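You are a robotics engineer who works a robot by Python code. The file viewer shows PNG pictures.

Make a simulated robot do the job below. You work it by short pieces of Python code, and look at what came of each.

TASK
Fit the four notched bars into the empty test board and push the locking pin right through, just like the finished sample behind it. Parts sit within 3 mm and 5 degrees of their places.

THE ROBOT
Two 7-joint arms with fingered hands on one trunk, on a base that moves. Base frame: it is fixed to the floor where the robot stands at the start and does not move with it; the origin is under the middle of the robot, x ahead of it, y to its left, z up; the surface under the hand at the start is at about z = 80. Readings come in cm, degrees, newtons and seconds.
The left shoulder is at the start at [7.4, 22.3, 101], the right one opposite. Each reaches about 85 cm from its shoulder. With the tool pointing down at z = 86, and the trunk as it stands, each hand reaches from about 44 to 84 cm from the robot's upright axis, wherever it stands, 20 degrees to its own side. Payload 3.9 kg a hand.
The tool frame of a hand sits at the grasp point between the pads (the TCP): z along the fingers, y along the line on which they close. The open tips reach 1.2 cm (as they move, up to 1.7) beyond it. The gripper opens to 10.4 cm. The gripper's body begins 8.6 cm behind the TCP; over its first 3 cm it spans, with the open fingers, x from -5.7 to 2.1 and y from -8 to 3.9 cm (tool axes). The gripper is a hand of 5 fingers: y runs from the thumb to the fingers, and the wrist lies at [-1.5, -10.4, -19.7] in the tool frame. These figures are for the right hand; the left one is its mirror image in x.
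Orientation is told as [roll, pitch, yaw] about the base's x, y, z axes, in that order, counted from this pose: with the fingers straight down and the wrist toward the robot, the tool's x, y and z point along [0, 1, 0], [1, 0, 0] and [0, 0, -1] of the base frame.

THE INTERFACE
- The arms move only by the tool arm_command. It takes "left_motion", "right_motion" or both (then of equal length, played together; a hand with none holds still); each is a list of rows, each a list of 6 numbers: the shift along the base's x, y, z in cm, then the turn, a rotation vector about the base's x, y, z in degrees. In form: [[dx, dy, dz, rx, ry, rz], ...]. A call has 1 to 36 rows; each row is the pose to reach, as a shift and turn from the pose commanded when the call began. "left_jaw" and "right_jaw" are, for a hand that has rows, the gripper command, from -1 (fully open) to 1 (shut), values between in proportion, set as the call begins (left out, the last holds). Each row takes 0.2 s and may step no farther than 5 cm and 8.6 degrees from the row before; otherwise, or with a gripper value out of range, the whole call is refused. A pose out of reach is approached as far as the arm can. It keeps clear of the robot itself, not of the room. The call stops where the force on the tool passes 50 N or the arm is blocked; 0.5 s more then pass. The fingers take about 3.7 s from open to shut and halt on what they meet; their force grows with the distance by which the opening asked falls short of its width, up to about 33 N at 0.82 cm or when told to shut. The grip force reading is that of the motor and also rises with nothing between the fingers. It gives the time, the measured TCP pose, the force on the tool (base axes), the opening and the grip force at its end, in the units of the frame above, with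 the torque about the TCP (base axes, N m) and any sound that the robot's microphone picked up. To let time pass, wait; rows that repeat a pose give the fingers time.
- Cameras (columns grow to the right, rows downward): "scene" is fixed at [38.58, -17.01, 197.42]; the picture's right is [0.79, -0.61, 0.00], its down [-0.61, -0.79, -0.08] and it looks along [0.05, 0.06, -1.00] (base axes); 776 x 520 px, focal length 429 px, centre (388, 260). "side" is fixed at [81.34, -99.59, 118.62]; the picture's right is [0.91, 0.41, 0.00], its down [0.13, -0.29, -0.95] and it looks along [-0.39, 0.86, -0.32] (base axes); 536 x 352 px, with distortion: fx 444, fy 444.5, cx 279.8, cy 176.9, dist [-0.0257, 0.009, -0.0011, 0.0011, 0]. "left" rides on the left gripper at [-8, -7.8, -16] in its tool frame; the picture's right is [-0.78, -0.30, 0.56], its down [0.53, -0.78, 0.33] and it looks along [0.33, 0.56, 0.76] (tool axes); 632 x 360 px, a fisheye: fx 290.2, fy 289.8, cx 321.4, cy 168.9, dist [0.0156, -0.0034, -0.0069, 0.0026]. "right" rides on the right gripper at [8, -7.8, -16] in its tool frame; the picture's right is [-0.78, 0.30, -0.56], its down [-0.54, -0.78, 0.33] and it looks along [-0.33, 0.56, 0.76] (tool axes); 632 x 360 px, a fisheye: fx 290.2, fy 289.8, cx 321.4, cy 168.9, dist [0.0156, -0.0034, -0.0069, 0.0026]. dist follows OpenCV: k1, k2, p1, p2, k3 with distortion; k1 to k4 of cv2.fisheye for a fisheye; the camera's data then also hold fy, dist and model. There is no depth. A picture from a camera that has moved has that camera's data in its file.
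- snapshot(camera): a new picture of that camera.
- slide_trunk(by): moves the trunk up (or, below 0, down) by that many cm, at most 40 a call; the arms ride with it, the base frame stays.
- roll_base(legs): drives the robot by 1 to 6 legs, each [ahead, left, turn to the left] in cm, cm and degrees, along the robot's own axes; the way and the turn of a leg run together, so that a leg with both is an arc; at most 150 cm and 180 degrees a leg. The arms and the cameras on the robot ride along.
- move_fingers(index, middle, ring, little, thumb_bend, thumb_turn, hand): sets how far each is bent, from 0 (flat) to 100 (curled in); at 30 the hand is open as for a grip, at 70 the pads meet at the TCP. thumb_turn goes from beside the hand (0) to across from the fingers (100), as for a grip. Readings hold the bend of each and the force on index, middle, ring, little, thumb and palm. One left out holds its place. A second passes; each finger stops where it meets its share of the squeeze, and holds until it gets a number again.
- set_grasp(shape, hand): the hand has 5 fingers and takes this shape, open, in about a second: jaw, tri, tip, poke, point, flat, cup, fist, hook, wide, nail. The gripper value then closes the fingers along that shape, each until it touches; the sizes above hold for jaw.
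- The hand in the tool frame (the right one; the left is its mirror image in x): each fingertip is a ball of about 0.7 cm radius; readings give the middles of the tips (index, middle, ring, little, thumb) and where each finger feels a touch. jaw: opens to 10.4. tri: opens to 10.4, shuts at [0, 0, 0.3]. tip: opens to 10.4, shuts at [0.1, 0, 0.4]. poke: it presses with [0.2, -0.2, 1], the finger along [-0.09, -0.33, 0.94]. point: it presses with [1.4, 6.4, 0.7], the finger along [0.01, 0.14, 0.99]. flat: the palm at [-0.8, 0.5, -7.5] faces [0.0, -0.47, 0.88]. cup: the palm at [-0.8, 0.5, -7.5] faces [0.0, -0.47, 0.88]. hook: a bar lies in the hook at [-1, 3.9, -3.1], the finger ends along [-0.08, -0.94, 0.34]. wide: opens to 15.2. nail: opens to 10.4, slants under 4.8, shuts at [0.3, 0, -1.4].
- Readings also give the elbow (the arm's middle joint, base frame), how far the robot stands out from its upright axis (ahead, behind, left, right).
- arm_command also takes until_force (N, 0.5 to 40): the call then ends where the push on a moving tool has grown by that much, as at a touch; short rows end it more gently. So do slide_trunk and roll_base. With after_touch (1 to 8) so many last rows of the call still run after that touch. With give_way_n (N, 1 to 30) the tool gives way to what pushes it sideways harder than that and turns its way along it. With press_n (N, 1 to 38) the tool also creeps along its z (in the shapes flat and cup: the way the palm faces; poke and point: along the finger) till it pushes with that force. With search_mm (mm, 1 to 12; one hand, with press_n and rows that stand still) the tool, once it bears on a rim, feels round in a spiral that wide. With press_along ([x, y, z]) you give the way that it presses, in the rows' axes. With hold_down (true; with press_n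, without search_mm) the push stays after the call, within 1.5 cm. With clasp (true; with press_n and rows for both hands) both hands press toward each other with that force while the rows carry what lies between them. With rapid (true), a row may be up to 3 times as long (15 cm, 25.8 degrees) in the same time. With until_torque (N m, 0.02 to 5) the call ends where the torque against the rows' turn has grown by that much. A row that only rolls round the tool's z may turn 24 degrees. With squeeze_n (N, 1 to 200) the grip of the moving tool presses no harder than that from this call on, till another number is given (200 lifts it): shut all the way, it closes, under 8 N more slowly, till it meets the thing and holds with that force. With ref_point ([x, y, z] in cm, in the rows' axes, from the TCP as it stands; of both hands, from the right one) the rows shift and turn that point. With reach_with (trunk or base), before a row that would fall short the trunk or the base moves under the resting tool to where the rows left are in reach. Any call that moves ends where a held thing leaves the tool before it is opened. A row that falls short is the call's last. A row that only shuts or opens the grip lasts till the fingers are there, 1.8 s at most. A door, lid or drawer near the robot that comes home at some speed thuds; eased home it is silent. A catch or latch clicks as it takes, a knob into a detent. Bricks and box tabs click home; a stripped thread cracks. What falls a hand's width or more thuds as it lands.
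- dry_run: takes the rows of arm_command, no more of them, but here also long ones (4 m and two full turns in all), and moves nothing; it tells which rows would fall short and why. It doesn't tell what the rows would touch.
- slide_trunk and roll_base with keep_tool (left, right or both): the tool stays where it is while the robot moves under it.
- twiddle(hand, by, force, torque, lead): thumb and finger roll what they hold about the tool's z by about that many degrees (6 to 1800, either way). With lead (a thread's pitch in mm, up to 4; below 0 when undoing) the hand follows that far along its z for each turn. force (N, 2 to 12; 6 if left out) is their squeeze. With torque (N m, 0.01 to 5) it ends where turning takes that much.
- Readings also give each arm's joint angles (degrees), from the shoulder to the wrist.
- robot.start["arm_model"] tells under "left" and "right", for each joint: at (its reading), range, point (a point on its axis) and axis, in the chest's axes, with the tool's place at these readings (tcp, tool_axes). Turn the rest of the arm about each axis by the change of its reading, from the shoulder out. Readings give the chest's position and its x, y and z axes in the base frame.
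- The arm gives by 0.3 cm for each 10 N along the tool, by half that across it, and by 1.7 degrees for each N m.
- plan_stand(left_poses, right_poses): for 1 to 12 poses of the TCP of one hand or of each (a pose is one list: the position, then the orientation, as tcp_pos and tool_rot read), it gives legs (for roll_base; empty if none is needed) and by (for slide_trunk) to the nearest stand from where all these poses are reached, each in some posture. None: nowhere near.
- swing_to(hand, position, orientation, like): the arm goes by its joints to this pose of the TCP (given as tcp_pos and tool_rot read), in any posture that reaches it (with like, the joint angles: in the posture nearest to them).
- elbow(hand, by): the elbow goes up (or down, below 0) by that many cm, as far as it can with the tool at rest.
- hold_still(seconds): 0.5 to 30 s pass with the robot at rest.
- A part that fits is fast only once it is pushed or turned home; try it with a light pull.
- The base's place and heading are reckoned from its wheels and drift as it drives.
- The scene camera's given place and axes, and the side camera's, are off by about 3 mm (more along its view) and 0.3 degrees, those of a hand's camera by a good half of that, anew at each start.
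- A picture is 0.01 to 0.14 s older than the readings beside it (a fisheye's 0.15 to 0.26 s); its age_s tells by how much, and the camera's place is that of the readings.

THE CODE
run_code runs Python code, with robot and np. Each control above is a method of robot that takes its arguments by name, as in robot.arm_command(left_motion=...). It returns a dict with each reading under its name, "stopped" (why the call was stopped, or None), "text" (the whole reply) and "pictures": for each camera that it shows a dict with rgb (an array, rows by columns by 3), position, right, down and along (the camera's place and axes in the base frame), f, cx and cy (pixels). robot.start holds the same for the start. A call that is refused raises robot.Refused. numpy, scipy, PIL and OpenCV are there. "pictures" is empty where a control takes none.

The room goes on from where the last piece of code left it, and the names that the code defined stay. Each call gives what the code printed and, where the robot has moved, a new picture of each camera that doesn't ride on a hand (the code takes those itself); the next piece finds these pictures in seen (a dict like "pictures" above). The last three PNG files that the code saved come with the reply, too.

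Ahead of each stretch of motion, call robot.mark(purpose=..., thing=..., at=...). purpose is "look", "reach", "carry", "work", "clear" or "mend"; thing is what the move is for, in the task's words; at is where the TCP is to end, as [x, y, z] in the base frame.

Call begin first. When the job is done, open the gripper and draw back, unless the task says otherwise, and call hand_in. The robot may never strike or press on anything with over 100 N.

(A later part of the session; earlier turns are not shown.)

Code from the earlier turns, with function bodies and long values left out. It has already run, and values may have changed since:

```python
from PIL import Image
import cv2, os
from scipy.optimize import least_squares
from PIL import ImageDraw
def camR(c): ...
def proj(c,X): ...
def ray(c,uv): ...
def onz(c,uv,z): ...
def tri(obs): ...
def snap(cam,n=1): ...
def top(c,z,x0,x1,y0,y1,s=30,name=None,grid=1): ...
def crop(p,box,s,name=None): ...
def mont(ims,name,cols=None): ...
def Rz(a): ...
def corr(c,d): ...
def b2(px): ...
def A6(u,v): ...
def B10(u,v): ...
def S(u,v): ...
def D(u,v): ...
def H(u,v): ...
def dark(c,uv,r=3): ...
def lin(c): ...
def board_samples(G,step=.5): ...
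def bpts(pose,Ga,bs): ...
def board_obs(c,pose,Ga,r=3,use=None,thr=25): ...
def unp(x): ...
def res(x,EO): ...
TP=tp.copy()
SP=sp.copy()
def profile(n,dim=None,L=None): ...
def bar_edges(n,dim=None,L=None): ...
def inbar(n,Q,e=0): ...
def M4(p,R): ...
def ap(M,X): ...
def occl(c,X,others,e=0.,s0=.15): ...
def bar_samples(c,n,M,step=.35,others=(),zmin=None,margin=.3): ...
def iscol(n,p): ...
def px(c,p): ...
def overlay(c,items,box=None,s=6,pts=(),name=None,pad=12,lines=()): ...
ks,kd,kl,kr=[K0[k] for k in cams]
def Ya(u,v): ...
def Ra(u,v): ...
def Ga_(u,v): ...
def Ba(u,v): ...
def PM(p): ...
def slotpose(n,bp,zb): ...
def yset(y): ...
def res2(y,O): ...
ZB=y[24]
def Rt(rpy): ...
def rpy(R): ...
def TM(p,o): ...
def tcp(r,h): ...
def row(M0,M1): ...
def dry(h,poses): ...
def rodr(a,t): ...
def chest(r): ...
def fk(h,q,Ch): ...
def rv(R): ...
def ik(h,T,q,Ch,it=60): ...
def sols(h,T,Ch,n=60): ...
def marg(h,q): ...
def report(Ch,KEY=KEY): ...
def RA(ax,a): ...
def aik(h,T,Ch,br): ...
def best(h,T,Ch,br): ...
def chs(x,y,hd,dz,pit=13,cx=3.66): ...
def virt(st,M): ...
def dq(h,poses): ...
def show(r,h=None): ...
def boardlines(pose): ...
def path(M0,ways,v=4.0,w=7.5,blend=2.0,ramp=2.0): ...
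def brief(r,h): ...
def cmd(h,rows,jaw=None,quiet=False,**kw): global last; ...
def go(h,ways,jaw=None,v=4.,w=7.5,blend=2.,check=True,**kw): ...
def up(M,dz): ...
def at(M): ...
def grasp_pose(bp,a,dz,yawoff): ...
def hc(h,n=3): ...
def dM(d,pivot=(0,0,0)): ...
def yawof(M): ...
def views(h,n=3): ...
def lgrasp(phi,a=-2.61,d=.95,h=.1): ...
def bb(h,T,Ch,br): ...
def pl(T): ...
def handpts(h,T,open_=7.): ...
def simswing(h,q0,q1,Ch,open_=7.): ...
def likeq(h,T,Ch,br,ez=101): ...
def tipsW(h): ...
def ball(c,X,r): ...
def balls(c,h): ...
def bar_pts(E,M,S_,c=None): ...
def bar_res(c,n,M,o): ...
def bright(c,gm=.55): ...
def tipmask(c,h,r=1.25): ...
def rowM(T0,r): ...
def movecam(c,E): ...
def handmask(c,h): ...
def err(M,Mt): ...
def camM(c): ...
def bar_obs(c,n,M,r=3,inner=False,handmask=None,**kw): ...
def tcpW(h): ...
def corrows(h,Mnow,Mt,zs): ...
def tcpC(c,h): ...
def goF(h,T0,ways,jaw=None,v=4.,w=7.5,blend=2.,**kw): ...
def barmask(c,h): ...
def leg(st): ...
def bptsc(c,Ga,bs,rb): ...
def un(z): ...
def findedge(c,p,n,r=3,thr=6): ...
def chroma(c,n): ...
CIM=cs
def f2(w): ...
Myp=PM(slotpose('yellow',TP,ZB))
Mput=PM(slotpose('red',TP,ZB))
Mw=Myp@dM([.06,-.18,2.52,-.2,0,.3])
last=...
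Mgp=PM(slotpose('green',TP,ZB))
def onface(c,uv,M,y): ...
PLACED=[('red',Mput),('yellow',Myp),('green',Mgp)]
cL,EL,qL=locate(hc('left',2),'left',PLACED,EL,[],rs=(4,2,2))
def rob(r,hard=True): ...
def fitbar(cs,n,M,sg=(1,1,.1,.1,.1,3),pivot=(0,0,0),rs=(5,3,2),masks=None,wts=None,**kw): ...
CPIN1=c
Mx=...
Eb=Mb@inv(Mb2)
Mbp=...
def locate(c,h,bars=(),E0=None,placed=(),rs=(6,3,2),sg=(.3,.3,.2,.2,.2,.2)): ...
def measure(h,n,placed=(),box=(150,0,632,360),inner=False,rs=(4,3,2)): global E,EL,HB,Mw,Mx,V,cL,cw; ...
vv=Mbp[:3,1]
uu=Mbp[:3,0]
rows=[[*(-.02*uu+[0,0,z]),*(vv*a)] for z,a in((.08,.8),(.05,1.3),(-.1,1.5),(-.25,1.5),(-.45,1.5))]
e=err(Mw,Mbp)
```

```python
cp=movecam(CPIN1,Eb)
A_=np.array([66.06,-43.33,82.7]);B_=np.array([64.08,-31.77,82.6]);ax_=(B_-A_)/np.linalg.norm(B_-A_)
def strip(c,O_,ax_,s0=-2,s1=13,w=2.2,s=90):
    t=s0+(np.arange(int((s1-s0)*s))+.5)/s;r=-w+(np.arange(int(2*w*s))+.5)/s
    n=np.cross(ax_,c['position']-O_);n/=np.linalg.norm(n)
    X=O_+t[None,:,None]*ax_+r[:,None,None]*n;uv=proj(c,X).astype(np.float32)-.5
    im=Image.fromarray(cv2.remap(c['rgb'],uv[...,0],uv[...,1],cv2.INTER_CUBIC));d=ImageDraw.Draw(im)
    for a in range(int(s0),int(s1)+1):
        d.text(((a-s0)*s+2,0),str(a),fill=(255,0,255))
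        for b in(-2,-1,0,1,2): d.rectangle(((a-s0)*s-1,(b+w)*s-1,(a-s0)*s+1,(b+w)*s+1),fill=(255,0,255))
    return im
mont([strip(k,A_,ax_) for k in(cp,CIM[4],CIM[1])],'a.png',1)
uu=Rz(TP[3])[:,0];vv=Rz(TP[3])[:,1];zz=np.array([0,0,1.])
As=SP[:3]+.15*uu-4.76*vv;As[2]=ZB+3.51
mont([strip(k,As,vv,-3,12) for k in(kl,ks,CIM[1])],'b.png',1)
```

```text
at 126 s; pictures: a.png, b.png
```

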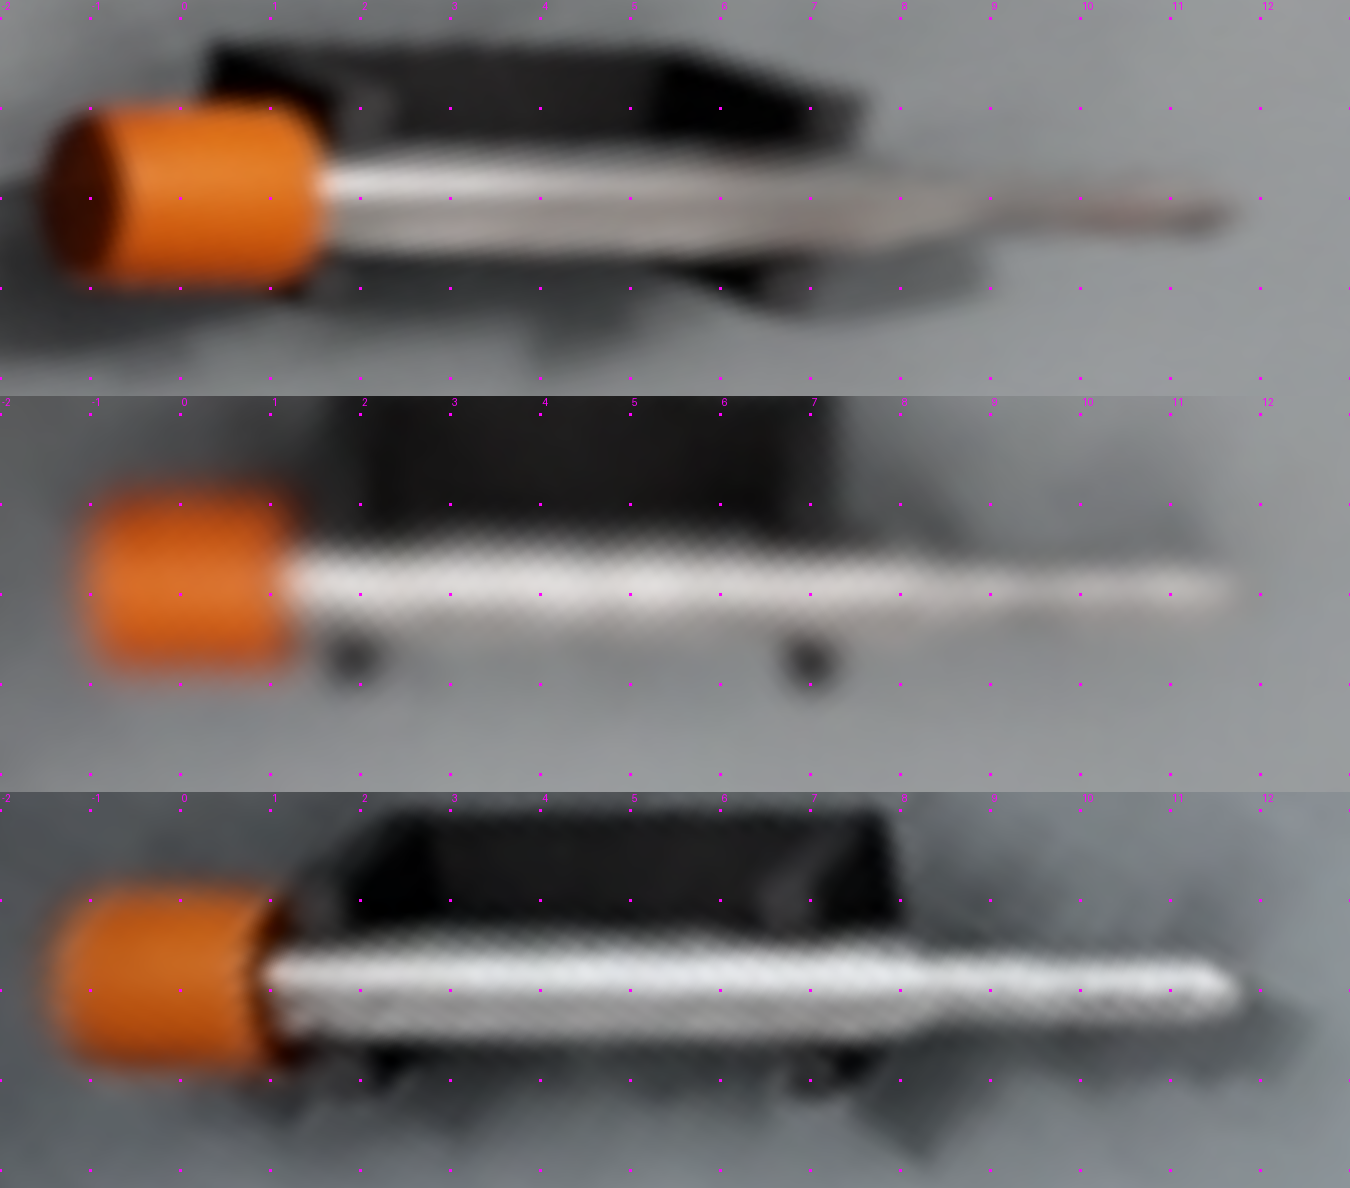

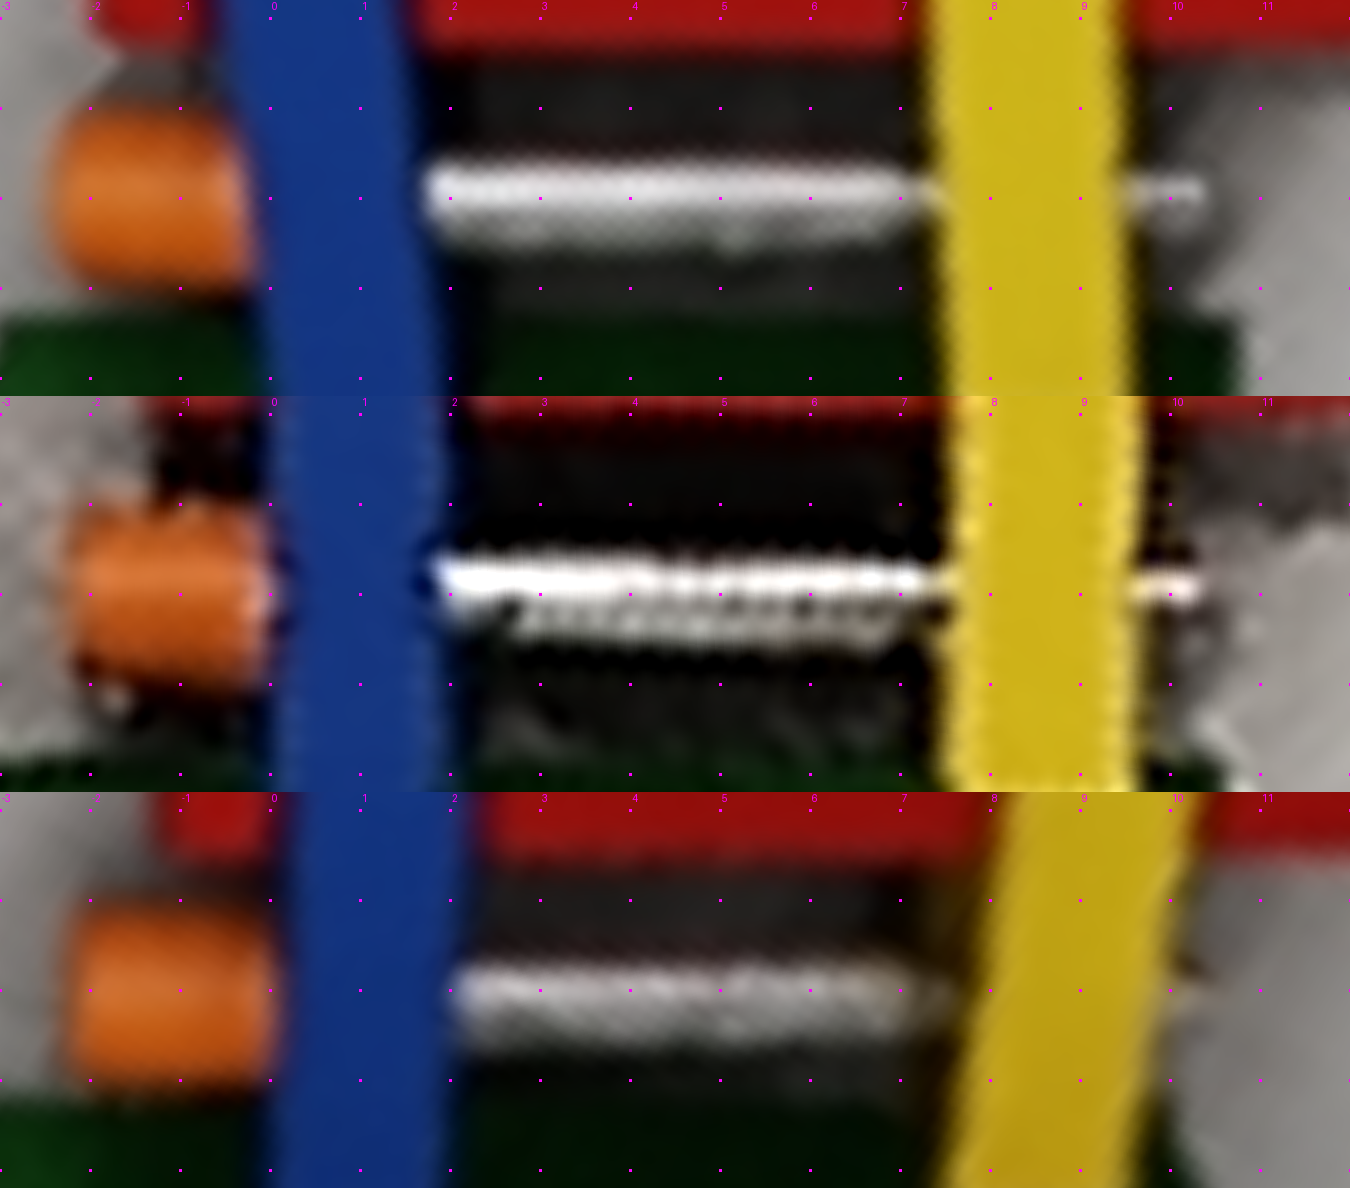

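```python
PLACED=[('red',Mput),('yellow',Myp),('green',Mgp),('blue',Mbp)]
T0=tcpW('right');yawp=np.degrees(np.arctan2(ax_[1],ax_[0]))-90
Gp=TM(A_+.05*ax_+[0,0,.35],[0,-1.5,yawp]);print(pl(Gp))
robot.mark(purpose='clear',thing='blue notched bar',at=at(up(T0,5)))
cmd('right',[[0]*6]*2,jaw=.36,quiet=True);print(last['right_grip_width'],last['right_finger forces'])
assert max(last['right_finger forces'])<2
robot.mark(purpose='reach',thing='locking pin',at=at(Gp))
goF('right',T0,[up(T0,5.5),up(Gp,6.5),up(Gp,3)])
V=views('right');c=V['right']
cL,EL,qL=locate(hc('left',2),'left',PLACED,EL,PLACED,rs=(4,2,2))
for n,M in PLACED:
    Mx,O=fitbar([V['side'],V['scene'],cL],n,M,sg=(.3,.3,.3,.5,1,1),zmin=83.45,others=[p for p in PLACED if p[0]!=n])
PIN=[(-1.15,1.03),(1.15,1.03),(1.15,.575),(8.0,.575),(8.35,.375),(11.3,.375),(11.62,.17)]
def pinlines(c,O_,a):
    n=np.cross(a,c['position']-O_);n/=np.linalg.norm(n);m=np.cross(n,a);L_=[]
    for (s0,r0),(s1,r1) in zip(PIN,PIN[1:]):
        t=np.linspace(0,1,max(2,int((s1-s0)/.15)))[:,None]
        for sg in(1,-1): L_.append(O_+(s0+t*(s1-s0))*a+sg*(r0+t*(r1-r0))*n)
    t=np.linspace(0,2*np.pi,40)[:,None]
    for s0,r0 in(PIN[0],PIN[1],PIN[-1]): L_.append(O_+s0*a+r0*(np.cos(t)*n+np.sin(t)*m))
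    return L_
overlay(c,[],box=(0,0,482,360),s=3,lines=pinlines(c,A_+.05*ax_,ax_)+[boardlines(SP)[-400:]],name='a.png')
mont([overlay(k,PLACED,s=650,pad=8) for k in(V['side'],V['scene'],cL)],'b.png')
```

```text
[66.05155921580447, -43.28071946196954, 83.0495736977679, 0.0, -1.4999999999999958, 9.719324261286841]
3.36 [0.0, 0.0, 0.0, 0.0, 0.1, 0.0]
t 131.6 stopped: None {'tcp_pos': [66.06, -43.52, 85.97], 'tool_rot': [0.2, -1.5, 9.4], 'wrist_force': [0.4, 0.5, -1.3], 'ft_torque': [0.02, 0.0, 0.02], 'grip_width': 3.36, 'grip_force': 0.0, 'bend': [56.0, 57.0, 95.0, 96.0, 56.0, 100.0], 'finger forces': [0.1, 0.0, 0.0, 0.0, 0.0, 0.0], 'fingertips': [[0.86, 2.47, 0.46], [-0.96, 2.32, 0.41], [-2.47, -0.65, -5.64], [-3.61, -0.81, -6.18], [-0.04, -2.46, 0.32]], 'joint angles': [100.9, 58.7, -78.8, 93.3, 59.6, -74.9, 52.4], 'elbow': [38.7, -71.98, 100.85]} {"right joints allow a turn about the tool's z of": [120.0, -110.0], 'chest position': [-2.8, -37.17, 101.71]}
locate left shift [-0.09  0.14  0.13] rot [-0.2   0.04  0.17] n 59 [57, 45, 59, 56] screws [[0.1, 0.1], [-0.2, 0.2], [-0.2, 0.1]] sd [0.07 0.05 0.09]
red fit d [ 0.02  0.01 -0.01 -0.05  0.17 -0.27] n [29, 62, 58] med px 0.15 sd [0.08 0.04 0.08 0.48 0.72 0.24]
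yellow fit d [-0.01  0.07 -0.    0.03 -0.04 -0.13] n [23, 47, 53] med px 0.12 sd [0.04 0.05 0.06 0.49 0.61 0.43]
green fit d [ 0.03 -0.03 -0.01 -0.05  0.14 -0.1 ] n [23, 51, 52] med px 0.19 sd [0.07 0.05 0.08 0.49 0.66 0.31]
blue fit d [-0.01  0.03  0.05  0.07  0.24 -0.22] n [30, 84, 56] med px 0.14 sd [0.04 0.04 0.03 0.49 0.48 0.36]
at 132 s; pictures: scene, side, a.png, b.png
```

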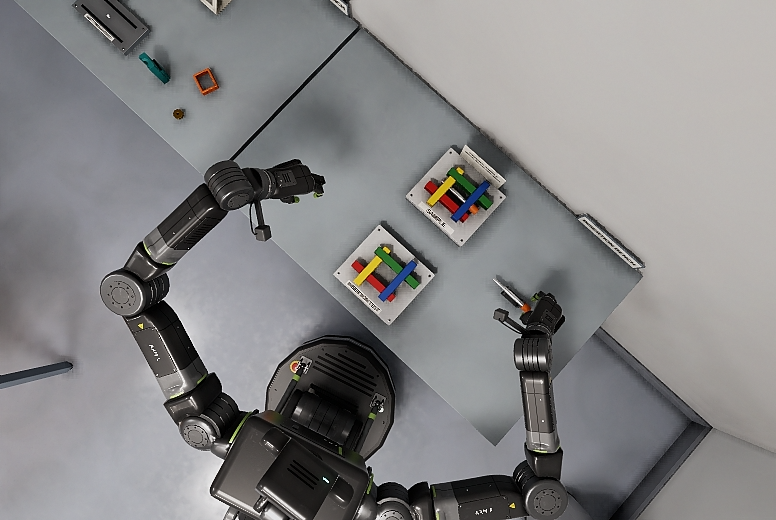

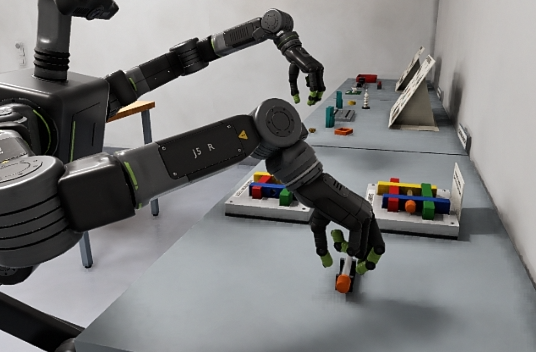

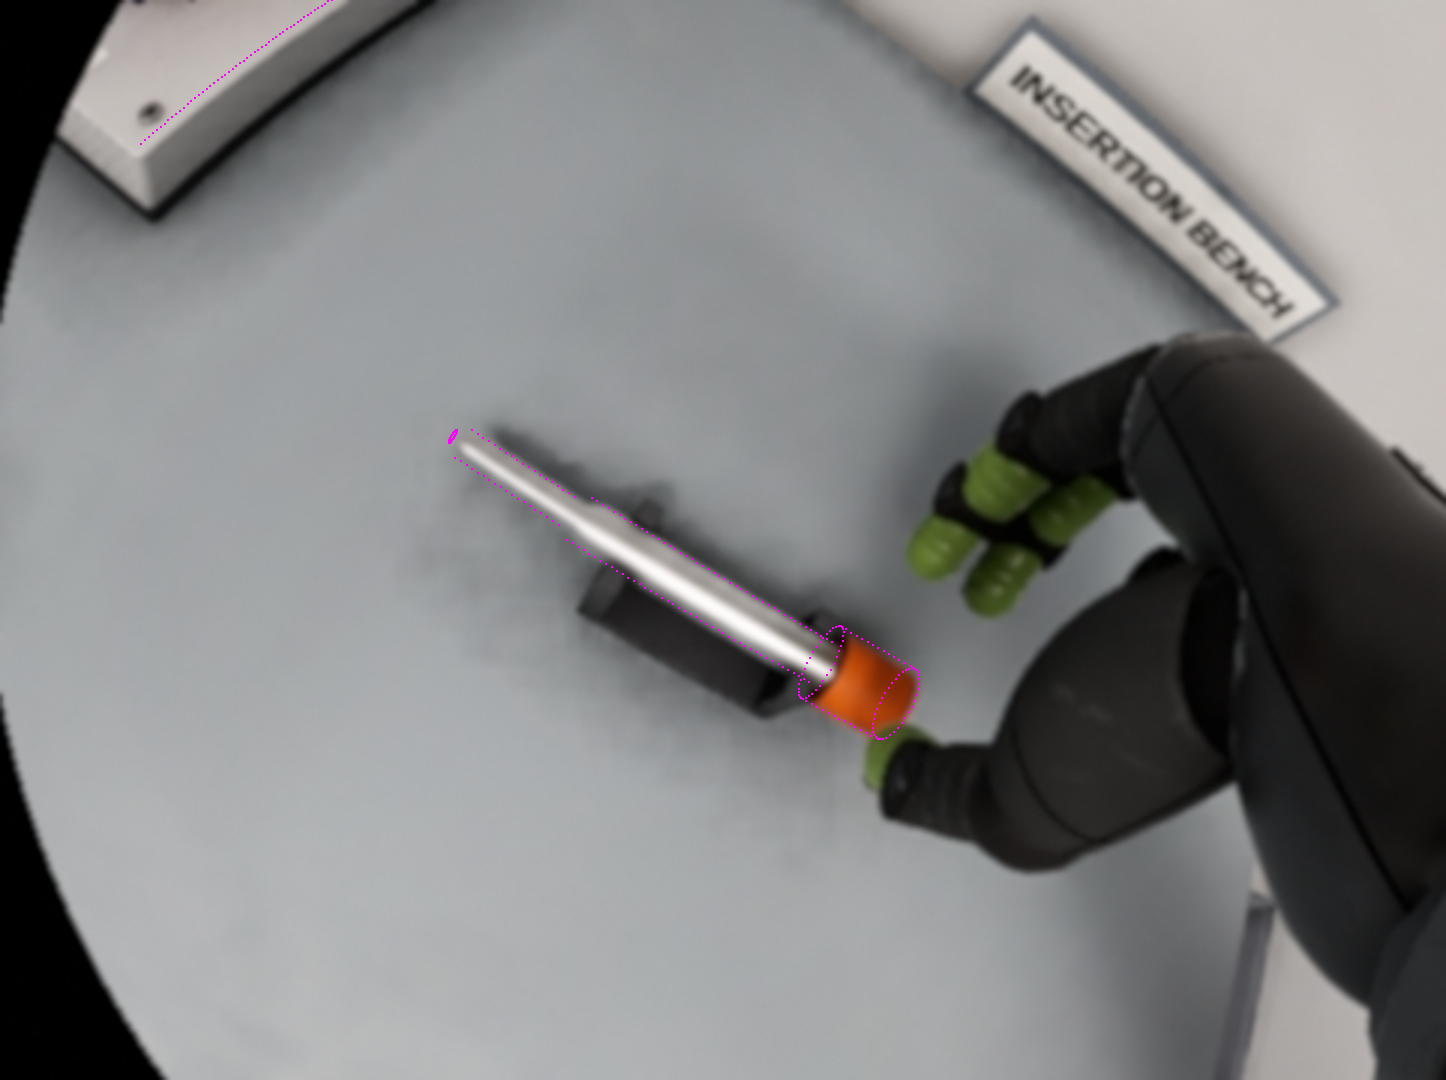

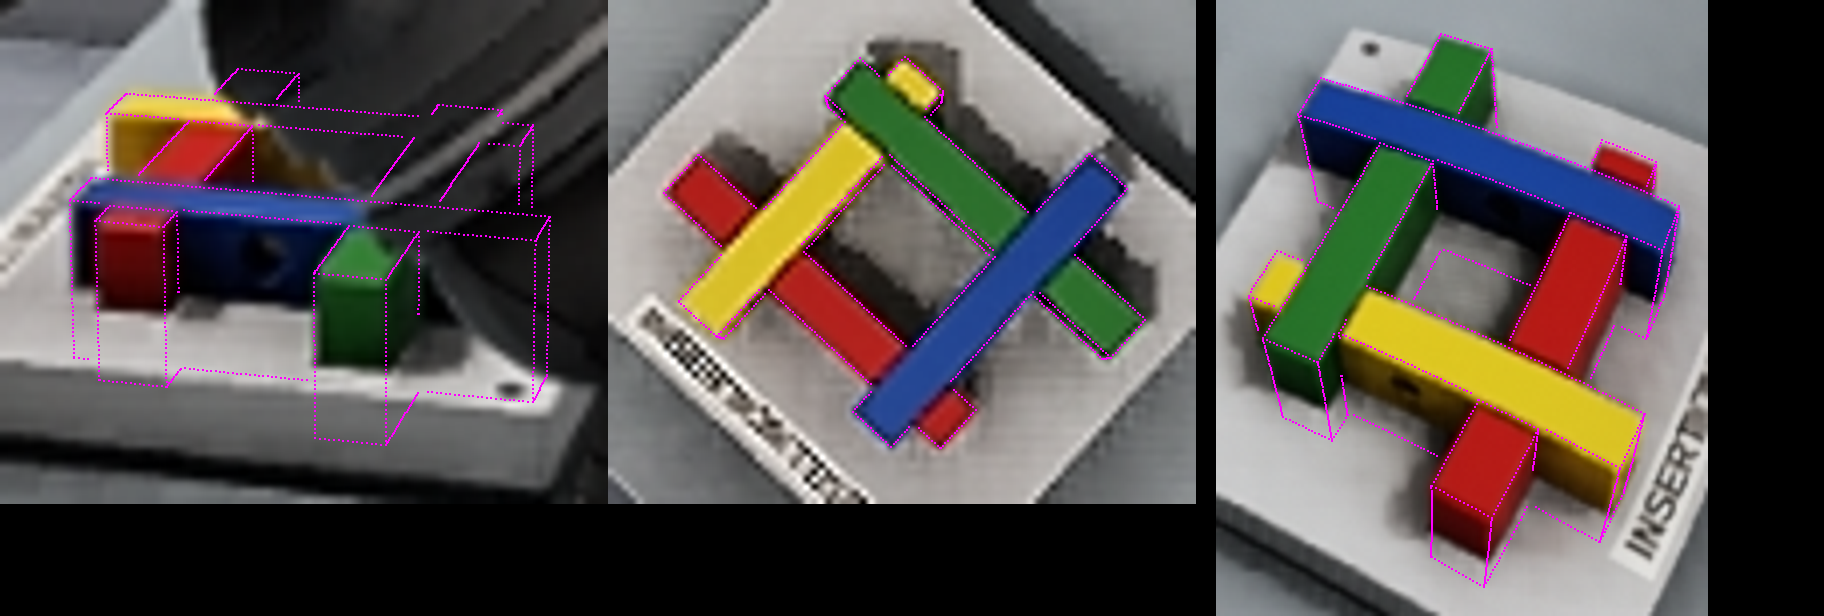

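```python
O0=A_+.05*ax_
mont([strip(c,O0,ax_),strip(V['scene'],O0,ax_),strip(cp,O0,ax_)],'a.png',1)
tw=ap(tcpC(c,'right'),last['right_fingertips'])
overlay(V['side'],[],box=(300,200,400,300),s=10,lines=pinlines(V['side'],O0,ax_)+[ball(V['side'],tw[i],r) for i,r in((0,.7),(1,.7),(4,.8))],name='b.png')
```

```text
at 132 s; pictures: a.png, b.png
```

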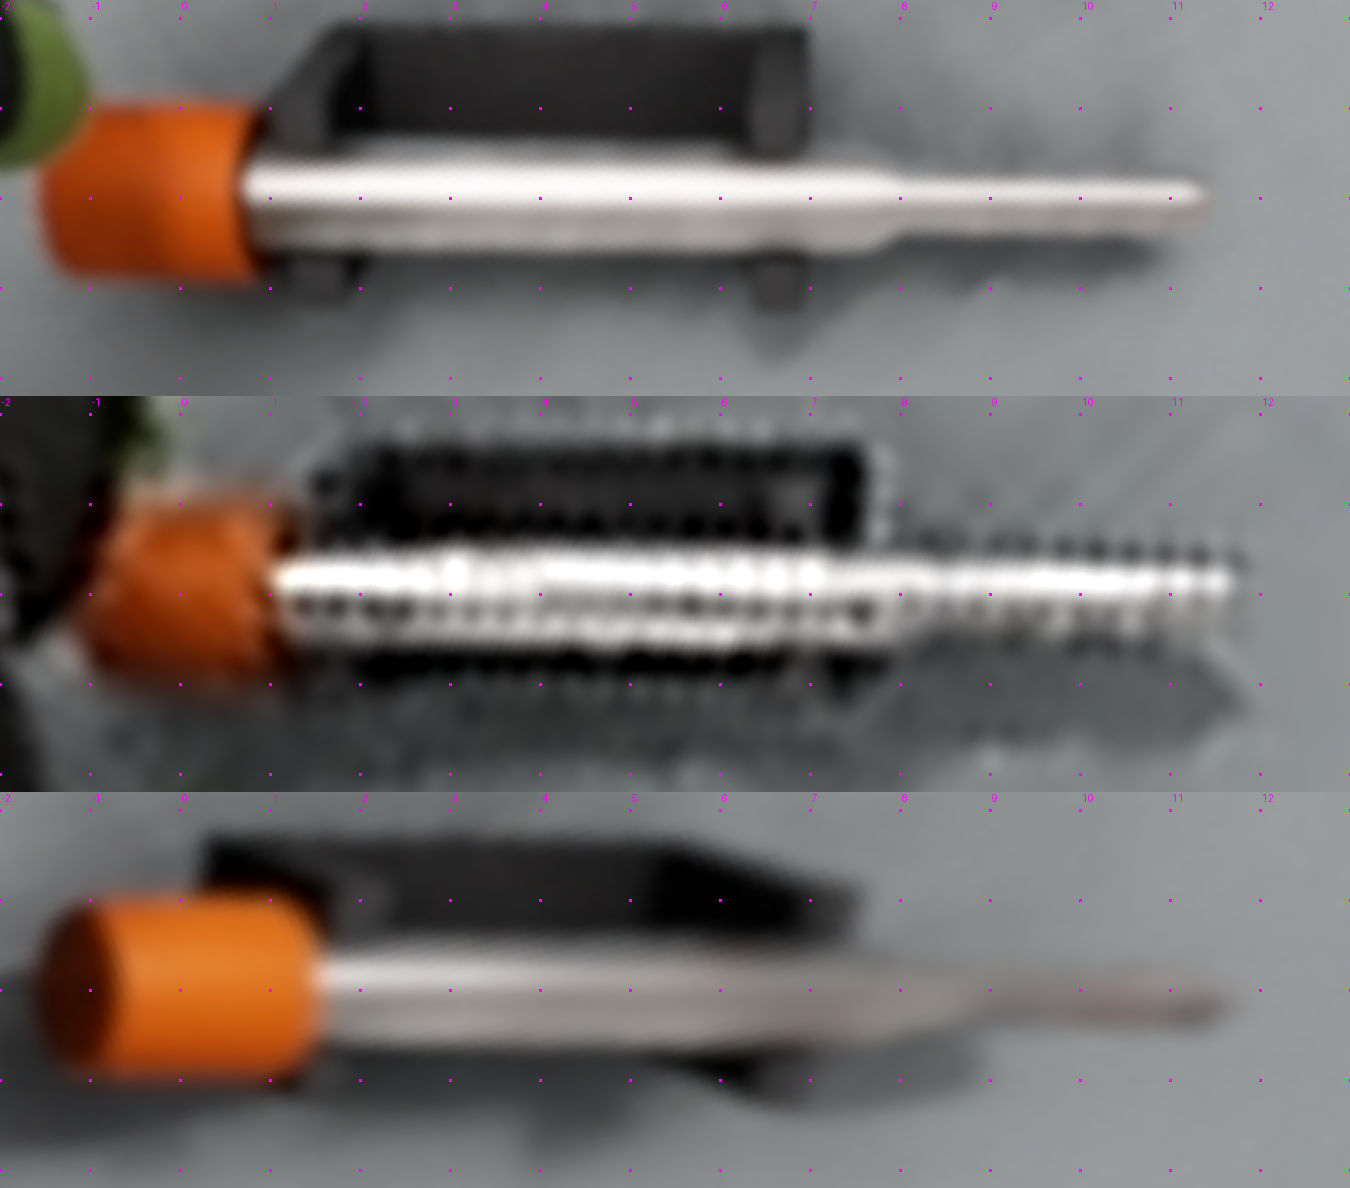

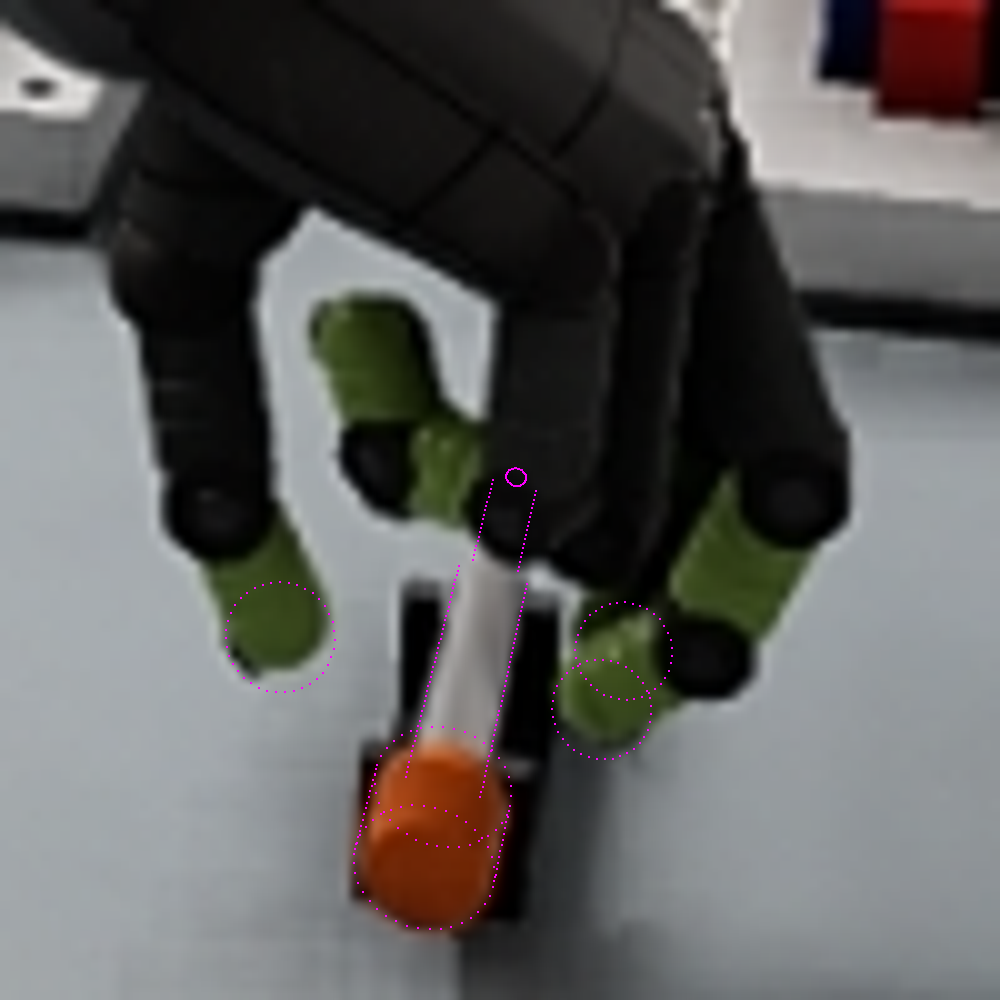

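```python
PIN=[(-1.1,1.0),(1.1,1.0),(1.1,.575),(7.85,.575),(8.2,.375),(11.3,.375),(11.6,.15)]
Oc=O0-.18*ax_-.05*uu;Oc[2]=82.62
Gp=TM(Oc+.1*uu+[0,0,.37],[0,-1.5,yawp])
robot.mark(purpose='reach',thing='locking pin',at=at(Gp))
goF('right',tcpC(c,'right'),[Gp],v=1.2)
V=views('right');c=V['right']
tw=ap(tcpC(c,'right'),last['right_fingertips']);print((tw[[0,1,4]]-Oc)@np.c_[uu,vv,zz])
mont([strip(c,Oc,ax_,-3,12,3)],'a.png',1)
overlay(V['side'],[],box=(315,255,385,305),s=16,lines=pinlines(V['side'],O0,ax_)+[ball(V['side'],tw[i]+O0-Oc,r) for i,r in((0,.7),(1,.7),(4,.75))],name='b.png')
```

```text
t 133.0 stopped: None {'tcp_pos': [65.97, -43.32, 82.87], 'tool_rot': [0.2, -1.5, 9.4], 'wrist_force': [1.3, 0.0, 0.0], 'ft_torque': [0.02, -0.01, 0.0], 'grip_width': 3.36, 'grip_force': 0.3, 'bend': [56.0, 57.0, 95.0, 96.0, 56.0, 100.0], 'finger forces': [0.0, 0.0, 0.0, 0.1, 0.1, 0.1], 'fingertips': [[0.86, 2.47, 0.46], [-0.96, 2.32, 0.41], [-2.47, -0.65, -5.64], [-3.61, -0.81, -6.18], [-0.04, -2.46, 0.32]], 'joint angles': [97.5, 59.1, -79.5, 94.1, 57.1, -71.9, 54.5], 'elbow': [38.68, -72.16, 99.36]} {"right joints allow a turn about the tool's z of": [120.0, -120.0], 'chest position': [-2.8, -37.17, 101.71]}
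[[ 2.62  0.99 -0.12]
 [ 2.45 -0.83 -0.08]
 [-2.32  0.11 -0.1 ]]
at 133 s; pictures: scene, side, a.png, b.png
```

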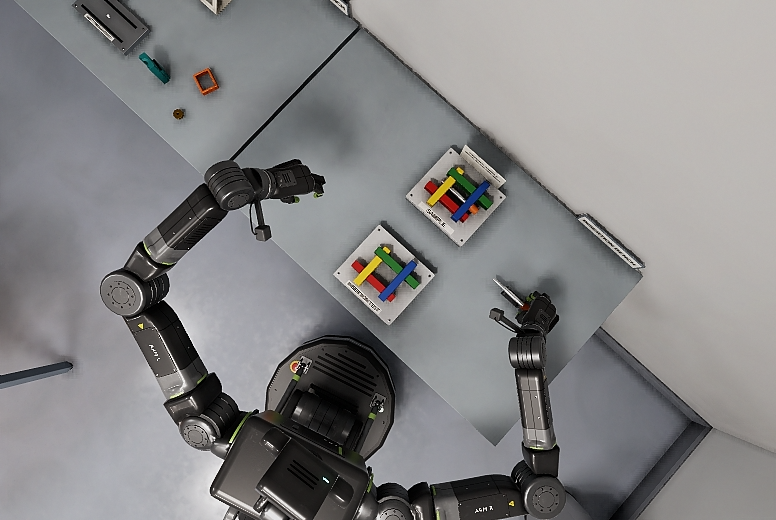

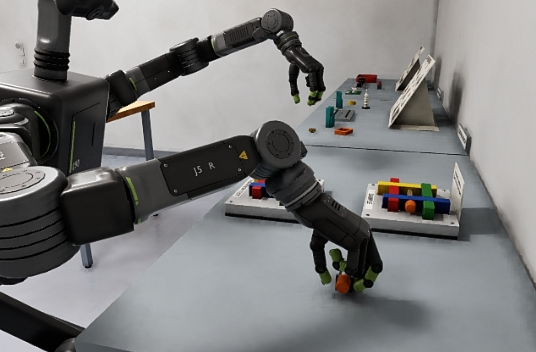

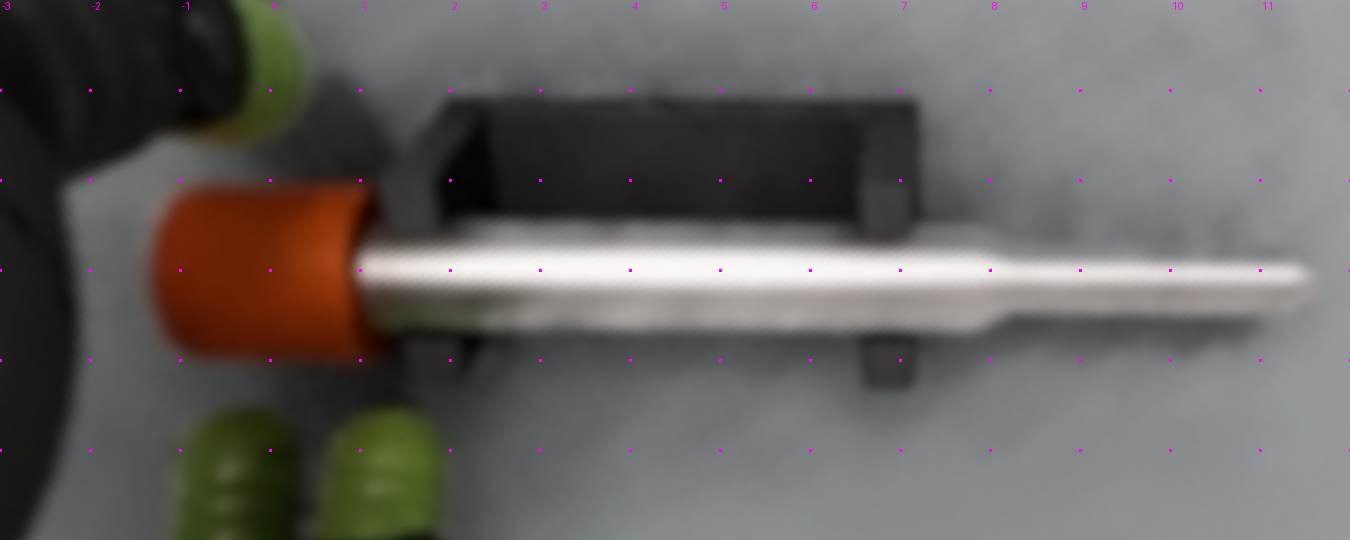

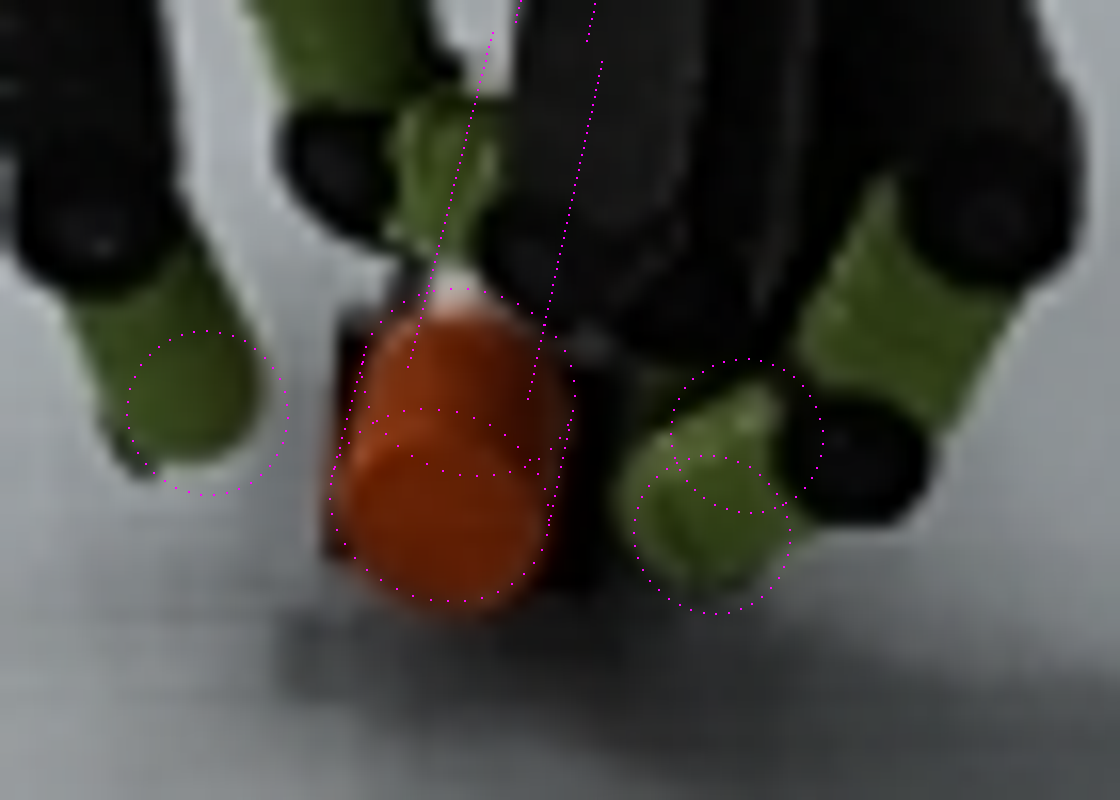

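```python
def sp(c,O_,a,u,v,s0=-3,w=3,s=90):
    n=np.cross(a,c['position']-O_);n/=np.linalg.norm(n);return proj(c,O_+(s0+u/s)*a+(v/s-w)*n)
hp=dict(head=sp(c,Oc,ax_,277,272),th=sp(c,Oc,ax_,232,70),mid=sp(c,Oc,ax_,240,472),idx=sp(c,Oc,ax_,387,470))
sp_={k:np.array([315+u/16,255+v/16]) for k,(u,v) in dict(head=(455,466),th=(188,388),mid=(693,510)).items()}
def f(z):
    cc=movecam(c,M4(z[:3],np.eye(3)));Hd=O0+z[3:6];X=dict(head=Hd,th=tw[4]+z[:3]+z[6:9],mid=tw[1]+z[:3]+z[6:9],idx=tw[0]+z[:3]+z[6:9])
    return np.concatenate([(proj(cc,X[k])-hp[k])/1. for k in hp]+[(proj(V['side'],X[k])-sp_[k])/.5 for k in sp_]+[z[3:6]/[.08,.08,.15],z[6:9]/.2])
s=least_squares(f,np.zeros(9));z=s.x;print(z,s.fun)
Rb=np.c_[uu,vv,zz];rel=(tw[[0,1,4]]+z[:3]+z[6:9]-O0-z[3:6])@Rb;print(rel)
```

```text
[-0.18  0.17  0.18  0.   -0.03 -0.17  0.02 -0.03  0.16] [ 0.08 -0.39  0.18 -0.85 -0.05  2.02 -0.43 -0.58 -0.28 -0.52  0.25 -0.    0.15 -0.13  0.02 -0.4  -1.16  0.12 -0.16  0.79]
[[ 2.44  1.01  0.31]
 [ 2.28 -0.81  0.35]
 [-2.49  0.13  0.33]]
at 133 s; pictures: none, as the robot has not moved
```

```python
d=-.1*vv-.35*zz+.05*uu
cmd('right',[[*d,0,0,0]],quiet=True)
cmd('right',[[0]*6]*4,jaw=1,squeeze_n=7)
V=views('right');c=V['right'];CP0=c
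mont([crop(c,(130,100,400,300),4),crop(V['side'],(315,245,385,305),13)],'a.png')
```

```text
t 135.5 stopped: None {'tcp_pos': [66.17, -43.5, 82.65], 'tool_rot': [0.2, -1.5, 9.3], 'wrist_force': [0.8, -0.9, -1.2], 'mean force': [0.72, -0.17, 0.37], 'ft_torque': [0.03, 0.02, 0.02], 'grip_width': 1.75, 'grip_force': 5.1, 'bend': [64.0, 64.0, 100.0, 100.0, 62.0, 100.0], 'finger forces': [2.4, 2.2, 0.0, 0.0, 3.6, 0.0], 'fingertips': [[0.96, 1.52, 0.41], [-1.0, 1.4, 0.42], [-2.48, -0.78, -6.29], [-3.59, -0.71, -6.76], [0.02, -1.78, 0.21]], 'touch': [[1.18, 1.08, 0.44], [-0.85, 0.94, 0.39], None, None, [0.0, -1.09, 0.15]], 'joint angles': [97.0, 59.2, -79.5, 94.0, 56.9, -71.5, 54.5], 'elbow': [38.8, -72.04, 99.57]} {"right joints allow a turn about the tool's z of": [120.0, -120.0], 'chest position': [-2.79, -37.18, 101.71]}
at 136 s; pictures: scene, side
```

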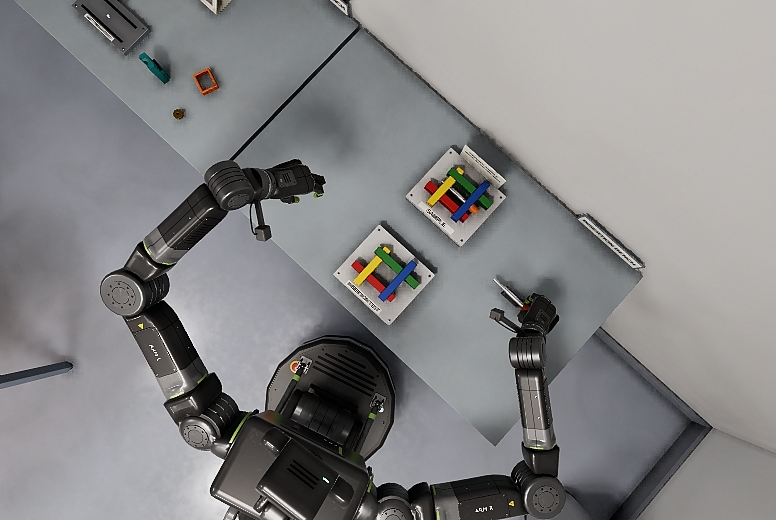

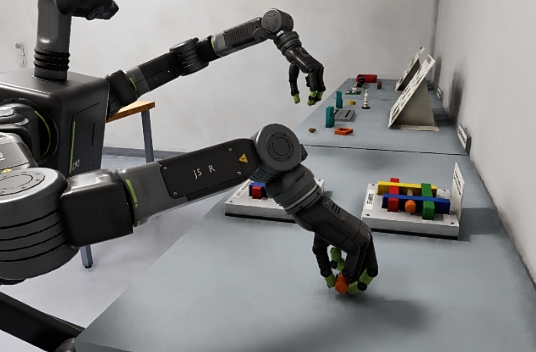

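View /workdir/runs/start0/a.png

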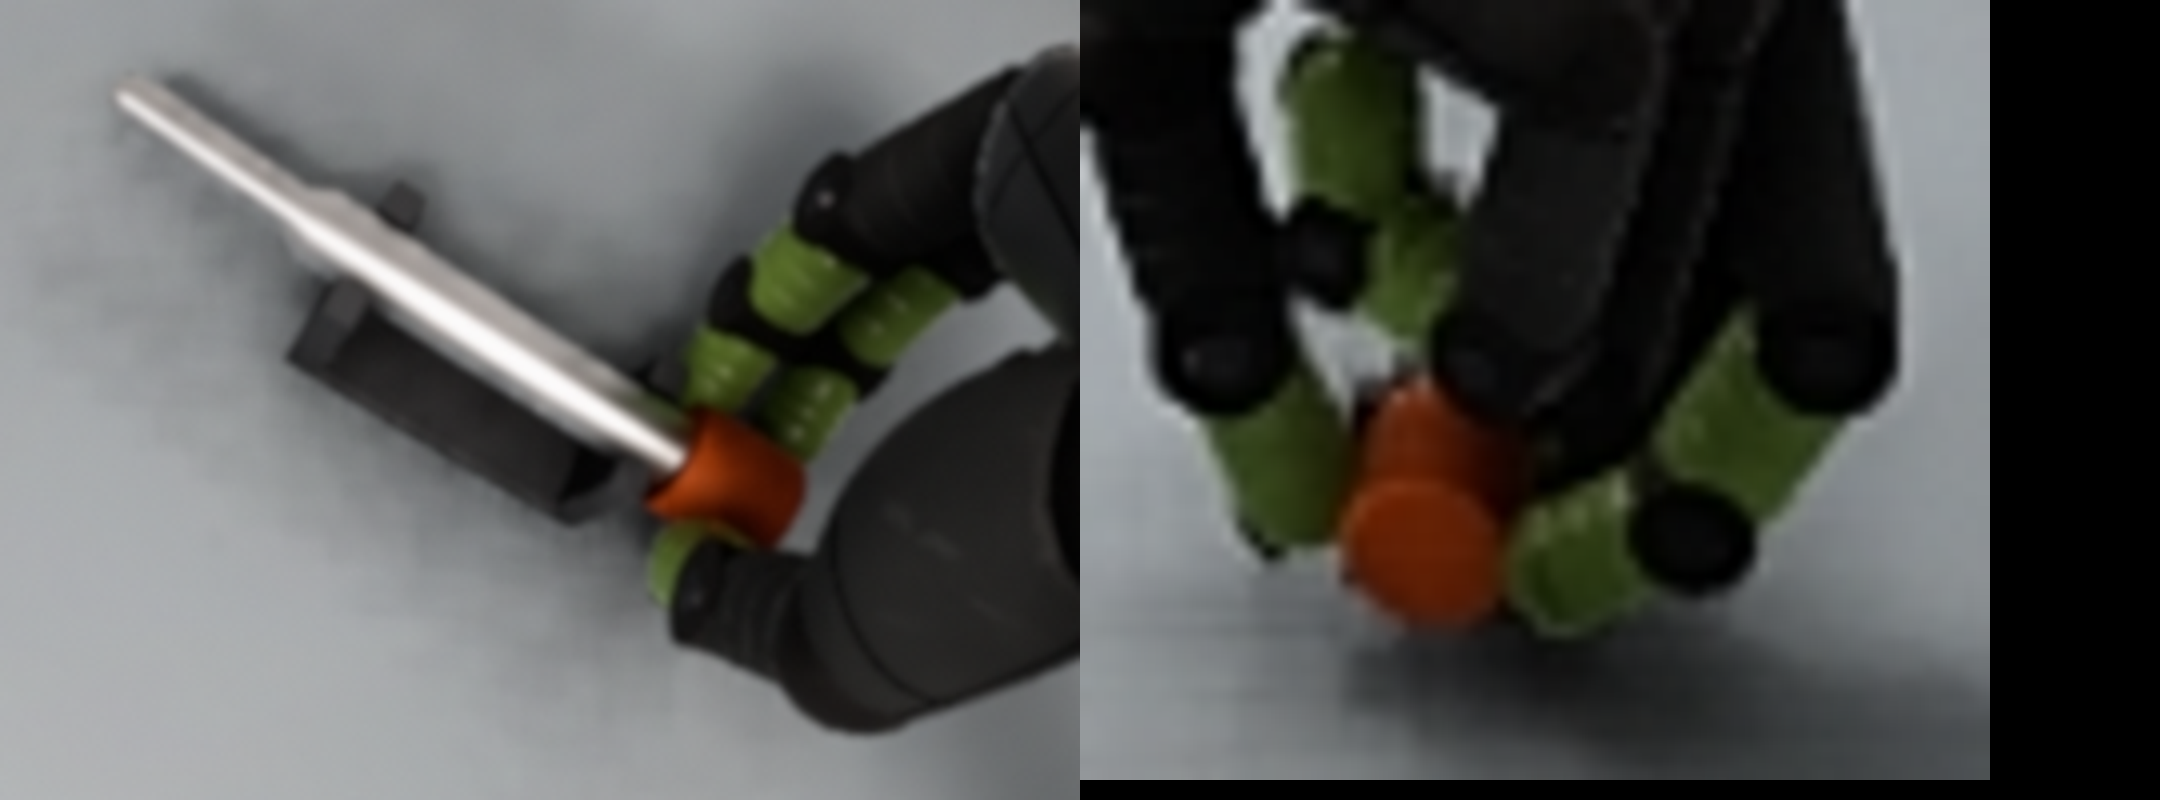

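```python
robot.mark(purpose='carry',thing='locking pin',at=[44.5,-29.6,85.1])
cmd('right',[[*(-a*vv+z*zz),0,0,0] for a,z in((.03,.03),(.08,.12),(.15,.3),(.2,.55),(.2,.85),(.2,1.2))])
V=views('right');c=V['right']
mont([crop(c,(130,100,400,300),4),crop(V['side'],(315,235,385,305),11)],'a.png',1)
```

```text
t 137.2 stopped: None {'tcp_pos': [66.16, -43.71, 83.83], 'tool_rot': [0.2, -1.4, 9.4], 'wrist_force': [-0.7, 0.4, -0.2], 'ft_torque': [-0.01, 0.02, 0.01], 'grip_width': 1.72, 'grip_force': 5.2, 'bend': [64.0, 65.0, 100.0, 100.0, 62.0, 100.0], 'finger forces': [1.4, 2.3, 0.0, 0.0, 3.7, 0.1], 'fingertips': [[0.96, 1.52, 0.41], [-1.0, 1.4, 0.42], [-2.51, -0.62, -6.36], [-3.64, -0.62, -6.88], [0.02, -1.68, 0.28]], 'touch': [[0.88, 0.86, 0.49], [-0.85, 0.83, 0.39], None, None, [0.02, -1.08, 0.23]], 'joint angles': [99.3, 59.4, -80.6, 93.7, 58.4, -72.0, 53.8], 'elbow': [38.58, -72.18, 100.38]} {"right joints allow a turn about the tool's z of": [120.0, -110.0], 'chest position': [-2.67, -37.17, 101.75]}
at 137 s; pictures: scene, side, a.png
```

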